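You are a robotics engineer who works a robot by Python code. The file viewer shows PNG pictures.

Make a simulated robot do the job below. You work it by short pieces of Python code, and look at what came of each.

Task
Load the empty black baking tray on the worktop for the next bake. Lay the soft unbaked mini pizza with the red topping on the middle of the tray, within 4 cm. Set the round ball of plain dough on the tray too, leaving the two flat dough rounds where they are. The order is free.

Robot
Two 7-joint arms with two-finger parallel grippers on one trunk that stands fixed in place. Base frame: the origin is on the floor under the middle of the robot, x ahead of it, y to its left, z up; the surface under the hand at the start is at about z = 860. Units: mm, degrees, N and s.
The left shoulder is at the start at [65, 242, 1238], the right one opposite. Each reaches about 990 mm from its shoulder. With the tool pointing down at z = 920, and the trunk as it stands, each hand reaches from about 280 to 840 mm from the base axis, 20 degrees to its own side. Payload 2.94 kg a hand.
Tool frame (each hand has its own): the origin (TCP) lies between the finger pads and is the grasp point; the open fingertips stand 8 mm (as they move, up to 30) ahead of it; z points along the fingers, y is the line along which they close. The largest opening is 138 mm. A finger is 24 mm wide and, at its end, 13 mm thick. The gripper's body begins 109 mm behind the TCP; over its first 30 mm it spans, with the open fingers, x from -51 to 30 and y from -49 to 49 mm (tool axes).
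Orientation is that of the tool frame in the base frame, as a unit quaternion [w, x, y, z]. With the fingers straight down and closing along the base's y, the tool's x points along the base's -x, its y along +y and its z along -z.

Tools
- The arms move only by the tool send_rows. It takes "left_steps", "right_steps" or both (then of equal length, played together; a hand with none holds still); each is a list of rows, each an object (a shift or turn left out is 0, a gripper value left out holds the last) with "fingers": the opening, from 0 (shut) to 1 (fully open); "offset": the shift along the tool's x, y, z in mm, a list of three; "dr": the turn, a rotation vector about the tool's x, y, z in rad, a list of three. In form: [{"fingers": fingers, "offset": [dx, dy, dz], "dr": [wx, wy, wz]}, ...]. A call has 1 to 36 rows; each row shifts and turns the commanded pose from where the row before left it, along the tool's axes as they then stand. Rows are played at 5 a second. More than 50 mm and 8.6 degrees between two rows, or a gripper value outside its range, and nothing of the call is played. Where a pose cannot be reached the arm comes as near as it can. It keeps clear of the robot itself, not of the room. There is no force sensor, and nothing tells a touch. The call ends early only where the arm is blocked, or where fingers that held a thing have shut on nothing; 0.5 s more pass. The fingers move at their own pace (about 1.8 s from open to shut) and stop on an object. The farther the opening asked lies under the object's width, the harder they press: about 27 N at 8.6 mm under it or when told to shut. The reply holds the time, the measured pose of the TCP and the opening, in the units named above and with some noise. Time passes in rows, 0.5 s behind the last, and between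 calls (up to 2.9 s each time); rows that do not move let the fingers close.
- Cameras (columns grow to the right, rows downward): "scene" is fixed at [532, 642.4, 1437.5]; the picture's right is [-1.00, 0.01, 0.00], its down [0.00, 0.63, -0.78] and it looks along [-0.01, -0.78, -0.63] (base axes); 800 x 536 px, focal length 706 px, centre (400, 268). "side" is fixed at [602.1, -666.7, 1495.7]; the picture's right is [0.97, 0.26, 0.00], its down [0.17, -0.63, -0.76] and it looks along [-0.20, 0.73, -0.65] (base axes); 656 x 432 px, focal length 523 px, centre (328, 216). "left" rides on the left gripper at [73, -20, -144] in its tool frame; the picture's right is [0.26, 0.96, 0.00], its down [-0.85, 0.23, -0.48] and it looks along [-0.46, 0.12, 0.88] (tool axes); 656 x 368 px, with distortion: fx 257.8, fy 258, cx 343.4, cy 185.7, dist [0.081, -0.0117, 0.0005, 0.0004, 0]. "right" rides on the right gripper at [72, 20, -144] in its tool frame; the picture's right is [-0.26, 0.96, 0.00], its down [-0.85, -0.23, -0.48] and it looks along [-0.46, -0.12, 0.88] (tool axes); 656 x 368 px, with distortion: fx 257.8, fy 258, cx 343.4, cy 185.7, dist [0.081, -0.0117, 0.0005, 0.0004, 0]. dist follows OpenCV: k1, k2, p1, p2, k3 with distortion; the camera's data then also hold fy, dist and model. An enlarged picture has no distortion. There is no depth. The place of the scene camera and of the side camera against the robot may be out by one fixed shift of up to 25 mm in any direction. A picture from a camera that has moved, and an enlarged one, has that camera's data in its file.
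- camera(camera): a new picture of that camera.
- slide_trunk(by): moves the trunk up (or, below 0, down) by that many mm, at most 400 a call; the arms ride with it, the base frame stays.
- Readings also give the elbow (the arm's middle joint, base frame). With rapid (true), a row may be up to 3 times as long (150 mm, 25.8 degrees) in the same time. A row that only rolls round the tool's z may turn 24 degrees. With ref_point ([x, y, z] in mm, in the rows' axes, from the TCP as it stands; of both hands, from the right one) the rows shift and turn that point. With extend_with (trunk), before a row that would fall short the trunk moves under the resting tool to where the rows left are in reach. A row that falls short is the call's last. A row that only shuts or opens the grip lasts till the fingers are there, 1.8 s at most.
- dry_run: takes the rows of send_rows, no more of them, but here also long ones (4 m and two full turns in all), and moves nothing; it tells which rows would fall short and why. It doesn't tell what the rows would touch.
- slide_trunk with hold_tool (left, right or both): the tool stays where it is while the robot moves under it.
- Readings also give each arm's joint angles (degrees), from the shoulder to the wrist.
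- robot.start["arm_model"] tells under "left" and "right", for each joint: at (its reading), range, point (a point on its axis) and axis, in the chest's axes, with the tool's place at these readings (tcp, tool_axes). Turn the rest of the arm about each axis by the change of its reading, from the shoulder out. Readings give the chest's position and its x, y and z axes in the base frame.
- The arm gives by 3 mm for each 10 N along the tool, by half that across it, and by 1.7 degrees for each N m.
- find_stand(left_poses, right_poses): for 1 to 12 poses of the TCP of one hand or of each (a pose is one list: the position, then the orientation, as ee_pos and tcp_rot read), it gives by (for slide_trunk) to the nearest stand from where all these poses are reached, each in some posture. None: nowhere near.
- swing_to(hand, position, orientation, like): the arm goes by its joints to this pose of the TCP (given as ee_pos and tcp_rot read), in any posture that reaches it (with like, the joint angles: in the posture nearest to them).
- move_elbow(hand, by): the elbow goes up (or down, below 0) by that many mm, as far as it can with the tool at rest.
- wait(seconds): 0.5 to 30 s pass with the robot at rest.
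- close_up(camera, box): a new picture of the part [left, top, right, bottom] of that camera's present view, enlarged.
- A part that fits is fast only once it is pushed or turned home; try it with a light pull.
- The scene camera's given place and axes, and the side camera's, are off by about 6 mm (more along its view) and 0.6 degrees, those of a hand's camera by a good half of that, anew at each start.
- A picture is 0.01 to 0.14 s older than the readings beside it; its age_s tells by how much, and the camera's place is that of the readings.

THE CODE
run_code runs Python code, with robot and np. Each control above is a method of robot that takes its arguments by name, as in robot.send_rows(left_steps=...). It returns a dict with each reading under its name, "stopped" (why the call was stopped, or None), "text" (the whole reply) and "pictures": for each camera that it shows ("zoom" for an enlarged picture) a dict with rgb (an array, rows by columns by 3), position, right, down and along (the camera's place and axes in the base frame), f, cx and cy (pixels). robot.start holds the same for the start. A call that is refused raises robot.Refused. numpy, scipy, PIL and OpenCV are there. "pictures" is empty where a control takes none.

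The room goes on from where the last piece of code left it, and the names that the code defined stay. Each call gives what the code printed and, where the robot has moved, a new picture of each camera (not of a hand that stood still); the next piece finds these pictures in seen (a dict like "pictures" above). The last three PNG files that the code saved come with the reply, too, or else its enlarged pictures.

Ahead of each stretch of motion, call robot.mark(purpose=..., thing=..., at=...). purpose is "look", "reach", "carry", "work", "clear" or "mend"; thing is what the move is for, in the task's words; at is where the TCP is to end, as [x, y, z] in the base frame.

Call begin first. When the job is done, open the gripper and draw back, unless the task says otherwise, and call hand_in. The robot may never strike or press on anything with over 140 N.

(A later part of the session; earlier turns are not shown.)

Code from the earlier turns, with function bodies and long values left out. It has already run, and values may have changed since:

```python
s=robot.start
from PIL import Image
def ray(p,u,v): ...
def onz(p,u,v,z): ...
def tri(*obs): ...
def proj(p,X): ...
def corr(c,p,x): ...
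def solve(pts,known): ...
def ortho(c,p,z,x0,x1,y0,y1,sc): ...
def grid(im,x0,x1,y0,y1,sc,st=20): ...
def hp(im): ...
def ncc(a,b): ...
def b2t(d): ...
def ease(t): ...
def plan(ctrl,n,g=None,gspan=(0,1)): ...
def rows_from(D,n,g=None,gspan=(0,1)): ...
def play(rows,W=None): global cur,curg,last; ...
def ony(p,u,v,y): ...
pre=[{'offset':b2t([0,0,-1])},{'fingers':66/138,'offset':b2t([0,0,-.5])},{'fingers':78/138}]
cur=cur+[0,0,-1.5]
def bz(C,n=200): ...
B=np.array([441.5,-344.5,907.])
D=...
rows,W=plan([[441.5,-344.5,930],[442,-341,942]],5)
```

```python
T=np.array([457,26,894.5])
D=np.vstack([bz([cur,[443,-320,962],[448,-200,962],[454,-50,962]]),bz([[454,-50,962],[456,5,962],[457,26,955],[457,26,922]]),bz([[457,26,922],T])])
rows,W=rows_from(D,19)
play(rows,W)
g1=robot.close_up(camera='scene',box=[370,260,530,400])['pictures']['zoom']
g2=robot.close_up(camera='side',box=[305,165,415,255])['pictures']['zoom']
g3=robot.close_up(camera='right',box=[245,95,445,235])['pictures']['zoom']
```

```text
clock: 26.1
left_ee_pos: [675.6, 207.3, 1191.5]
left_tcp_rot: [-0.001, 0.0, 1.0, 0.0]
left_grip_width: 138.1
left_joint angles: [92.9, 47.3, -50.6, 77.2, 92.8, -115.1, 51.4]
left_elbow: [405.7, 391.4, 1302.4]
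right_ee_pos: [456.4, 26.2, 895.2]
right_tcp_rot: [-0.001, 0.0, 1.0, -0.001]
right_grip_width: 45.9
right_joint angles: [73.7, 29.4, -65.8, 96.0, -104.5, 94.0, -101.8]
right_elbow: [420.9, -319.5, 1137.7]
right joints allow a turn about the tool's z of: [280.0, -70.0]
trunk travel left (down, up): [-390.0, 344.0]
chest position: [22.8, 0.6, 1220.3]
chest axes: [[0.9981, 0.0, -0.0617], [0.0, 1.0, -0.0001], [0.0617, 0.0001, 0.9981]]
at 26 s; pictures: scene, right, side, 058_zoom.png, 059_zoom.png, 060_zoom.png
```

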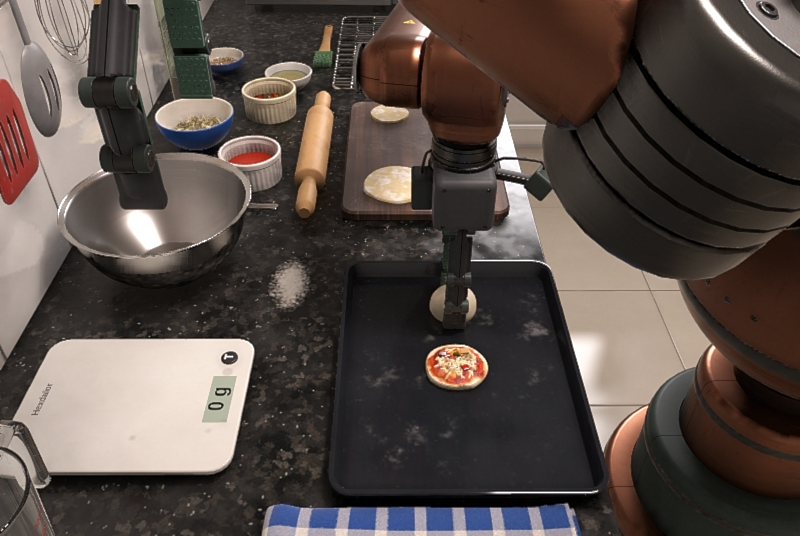

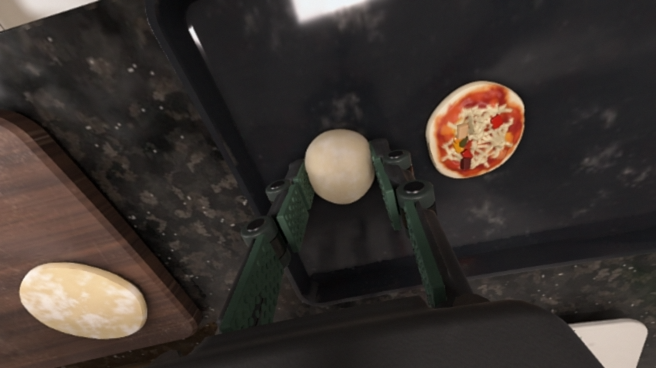

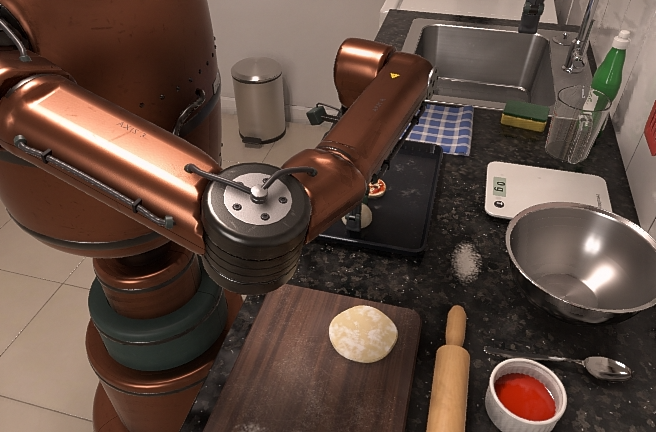

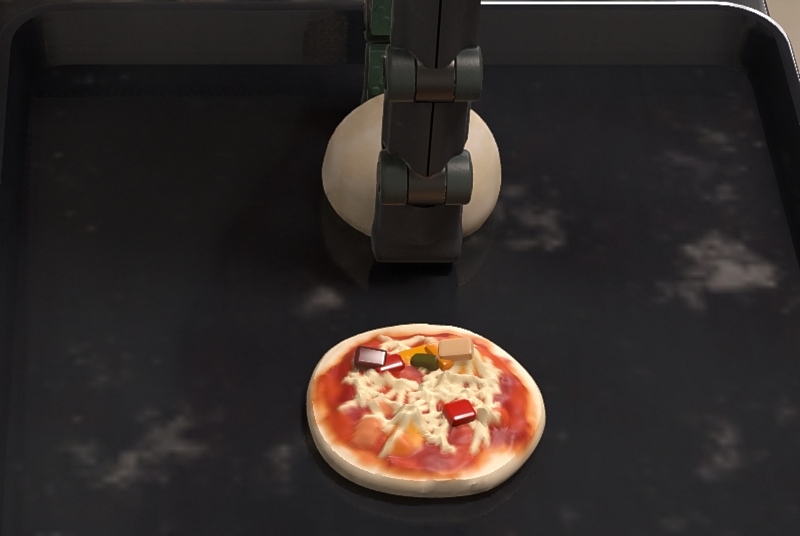

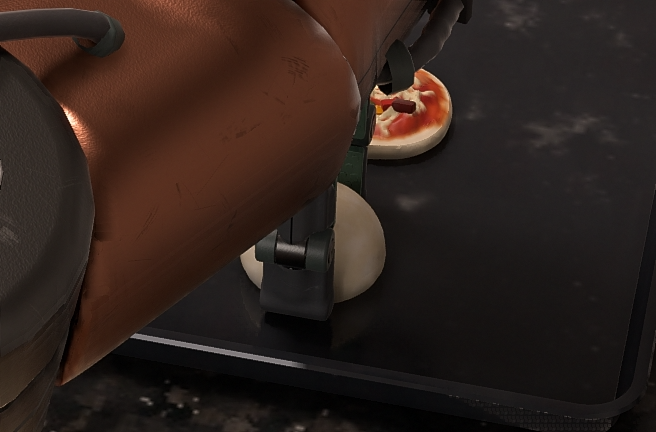

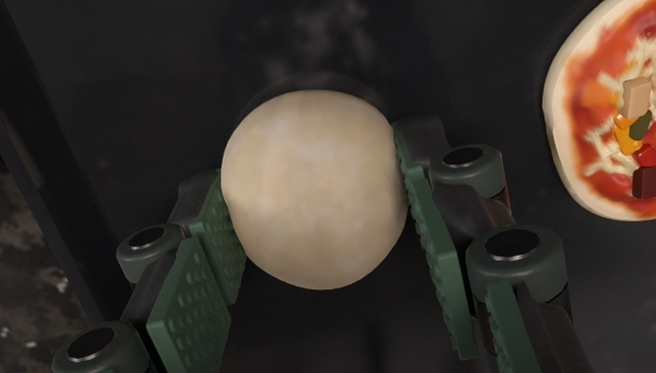

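```python
E=[445,-110,1080]
robot.mark(purpose='clear',thing='round ball of plain dough',at=E)
pre=[{'offset':b2t([0,0,-1.5])},{'fingers':58/138},{'fingers':70/138}]
cur=cur+[0,0,-1.5];curg=70/138
D=np.vstack([bz([cur,[457,26,950]]),bz([[457,26,950],[457,26,1030],E])])
rows,W=rows_from(D,12,g=138,gspan=(.45,1))
play(pre+rows,W)
h1=robot.close_up(camera='scene',box=[300,240,640,520])['pictures']['zoom']
box=(300,620,-80,320);sc=2
Image.fromarray(grid(np.clip(ortho('scene',h1,866,*box,sc)*1.2,0,255).astype('u1'),*box,sc,50)).save('o2.png')
Image.fromarray(h1['rgb']).save('o1.png')
now=robot.camera(camera='scene')['pictures']['scene']
Image.fromarray(np.clip(np.abs(now['rgb'].astype(int)-s['pictures']['scene']['rgb'])*2,0,255).astype('u1')).save('o3.png')
```

```text
clock: 30.0
left_ee_pos: [675.7, 207.2, 1191.3]
left_tcp_rot: [-0.001, 0.0, 1.0, 0.0]
left_grip_width: 138.1
left_joint angles: [92.9, 47.3, -50.6, 77.2, 92.8, -115.2, 51.4]
left_elbow: [403.4, 390.5, 1300.8]
right_ee_pos: [443.4, -110.3, 1080.3]
right_tcp_rot: [-0.001, -0.001, 1.0, 0.001]
right_grip_width: 138.2
right_joint angles: [84.7, 54.9, -57.7, 109.6, -81.9, 101.2, -106.6]
right_elbow: [381.4, -447.0, 1263.7]
right joints allow a turn about the tool's z of: [280.0, -60.0]
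trunk travel left (down, up): [-390.0, 344.0]
chest position: [22.9, 0.5, 1220.1]
chest axes: [[0.9981, 0.0, -0.0619], [0.0, 1.0, 0.0], [0.0619, 0.0, 0.9981]]
at 30 s; pictures: scene, right, side, o2.png, o1.png, o3.png
```

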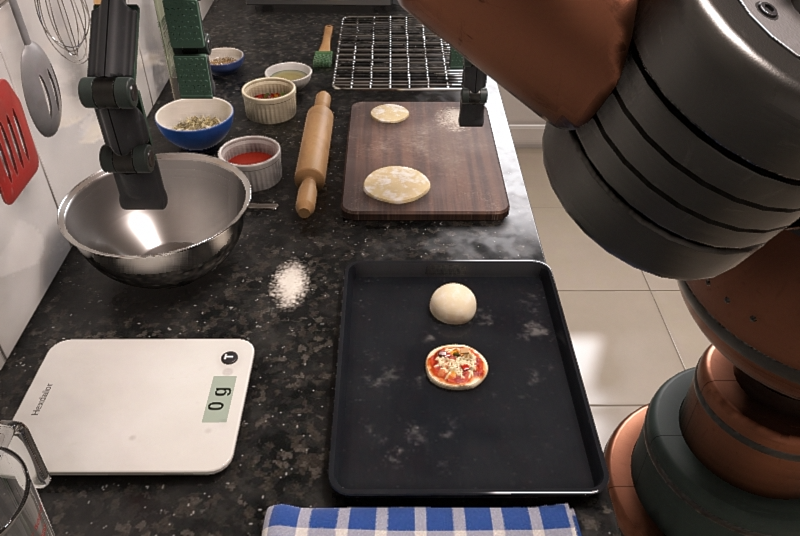

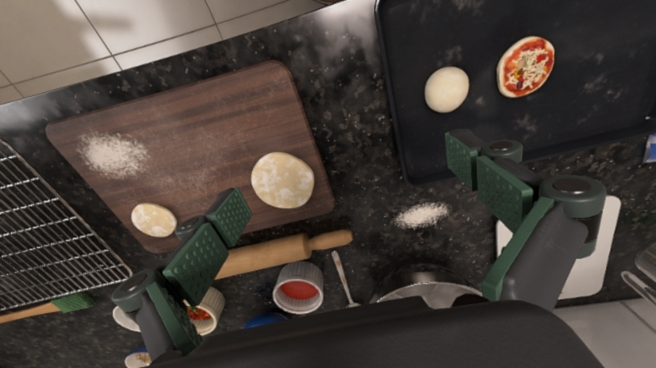

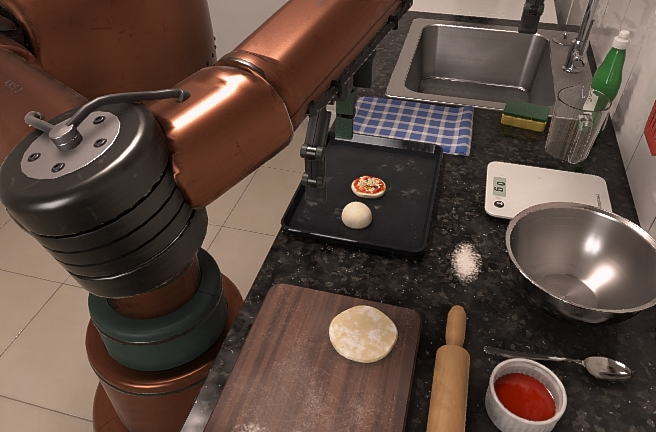

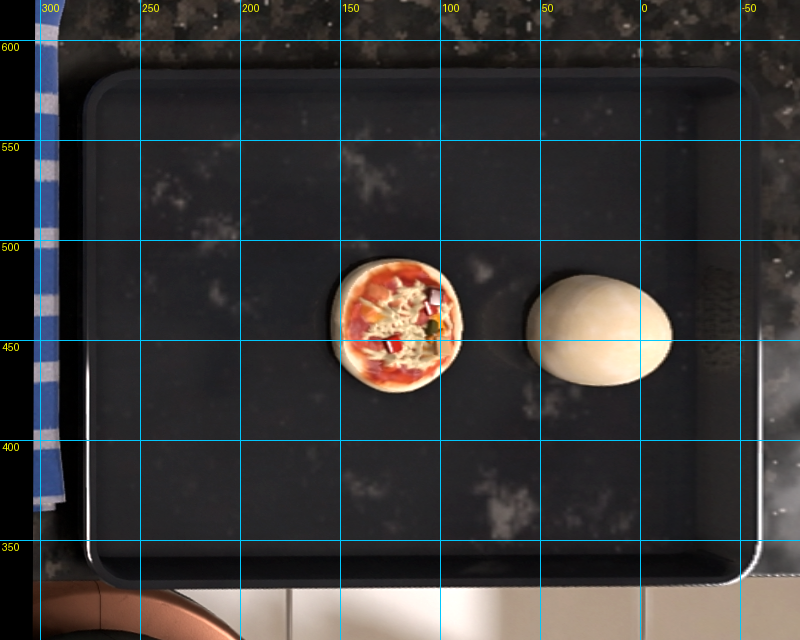

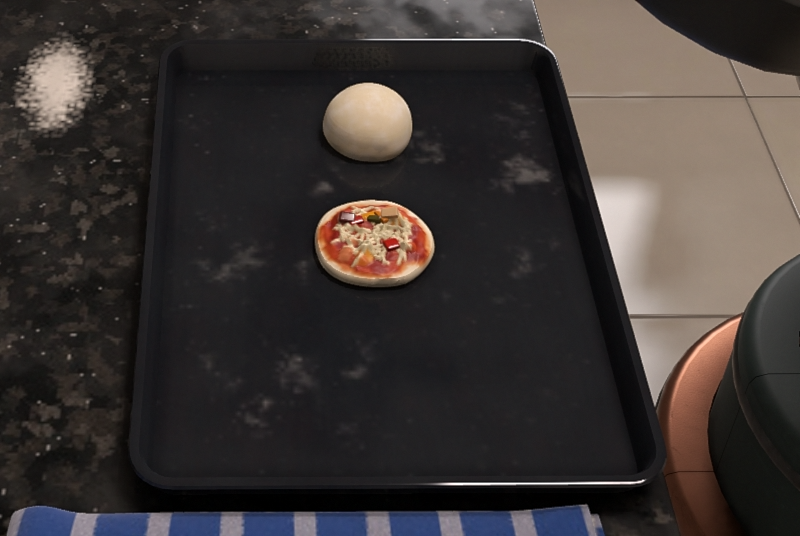

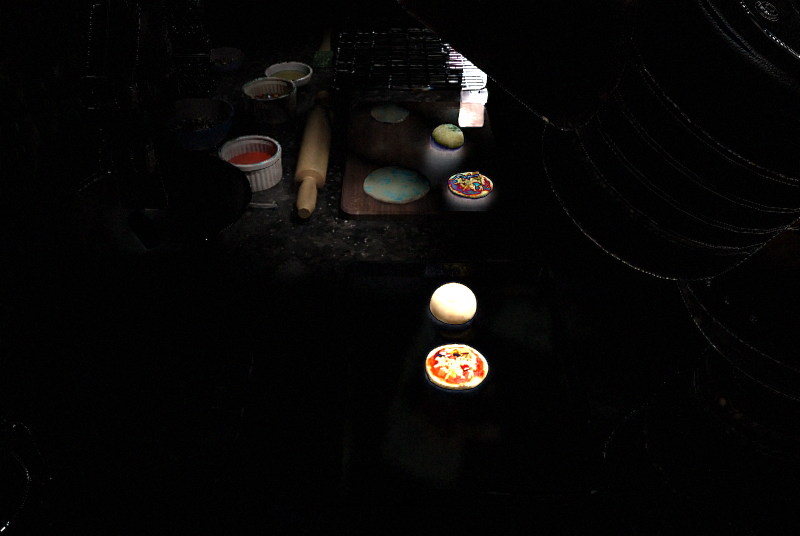

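Request:
hand_in()

```text
Handed in.
```

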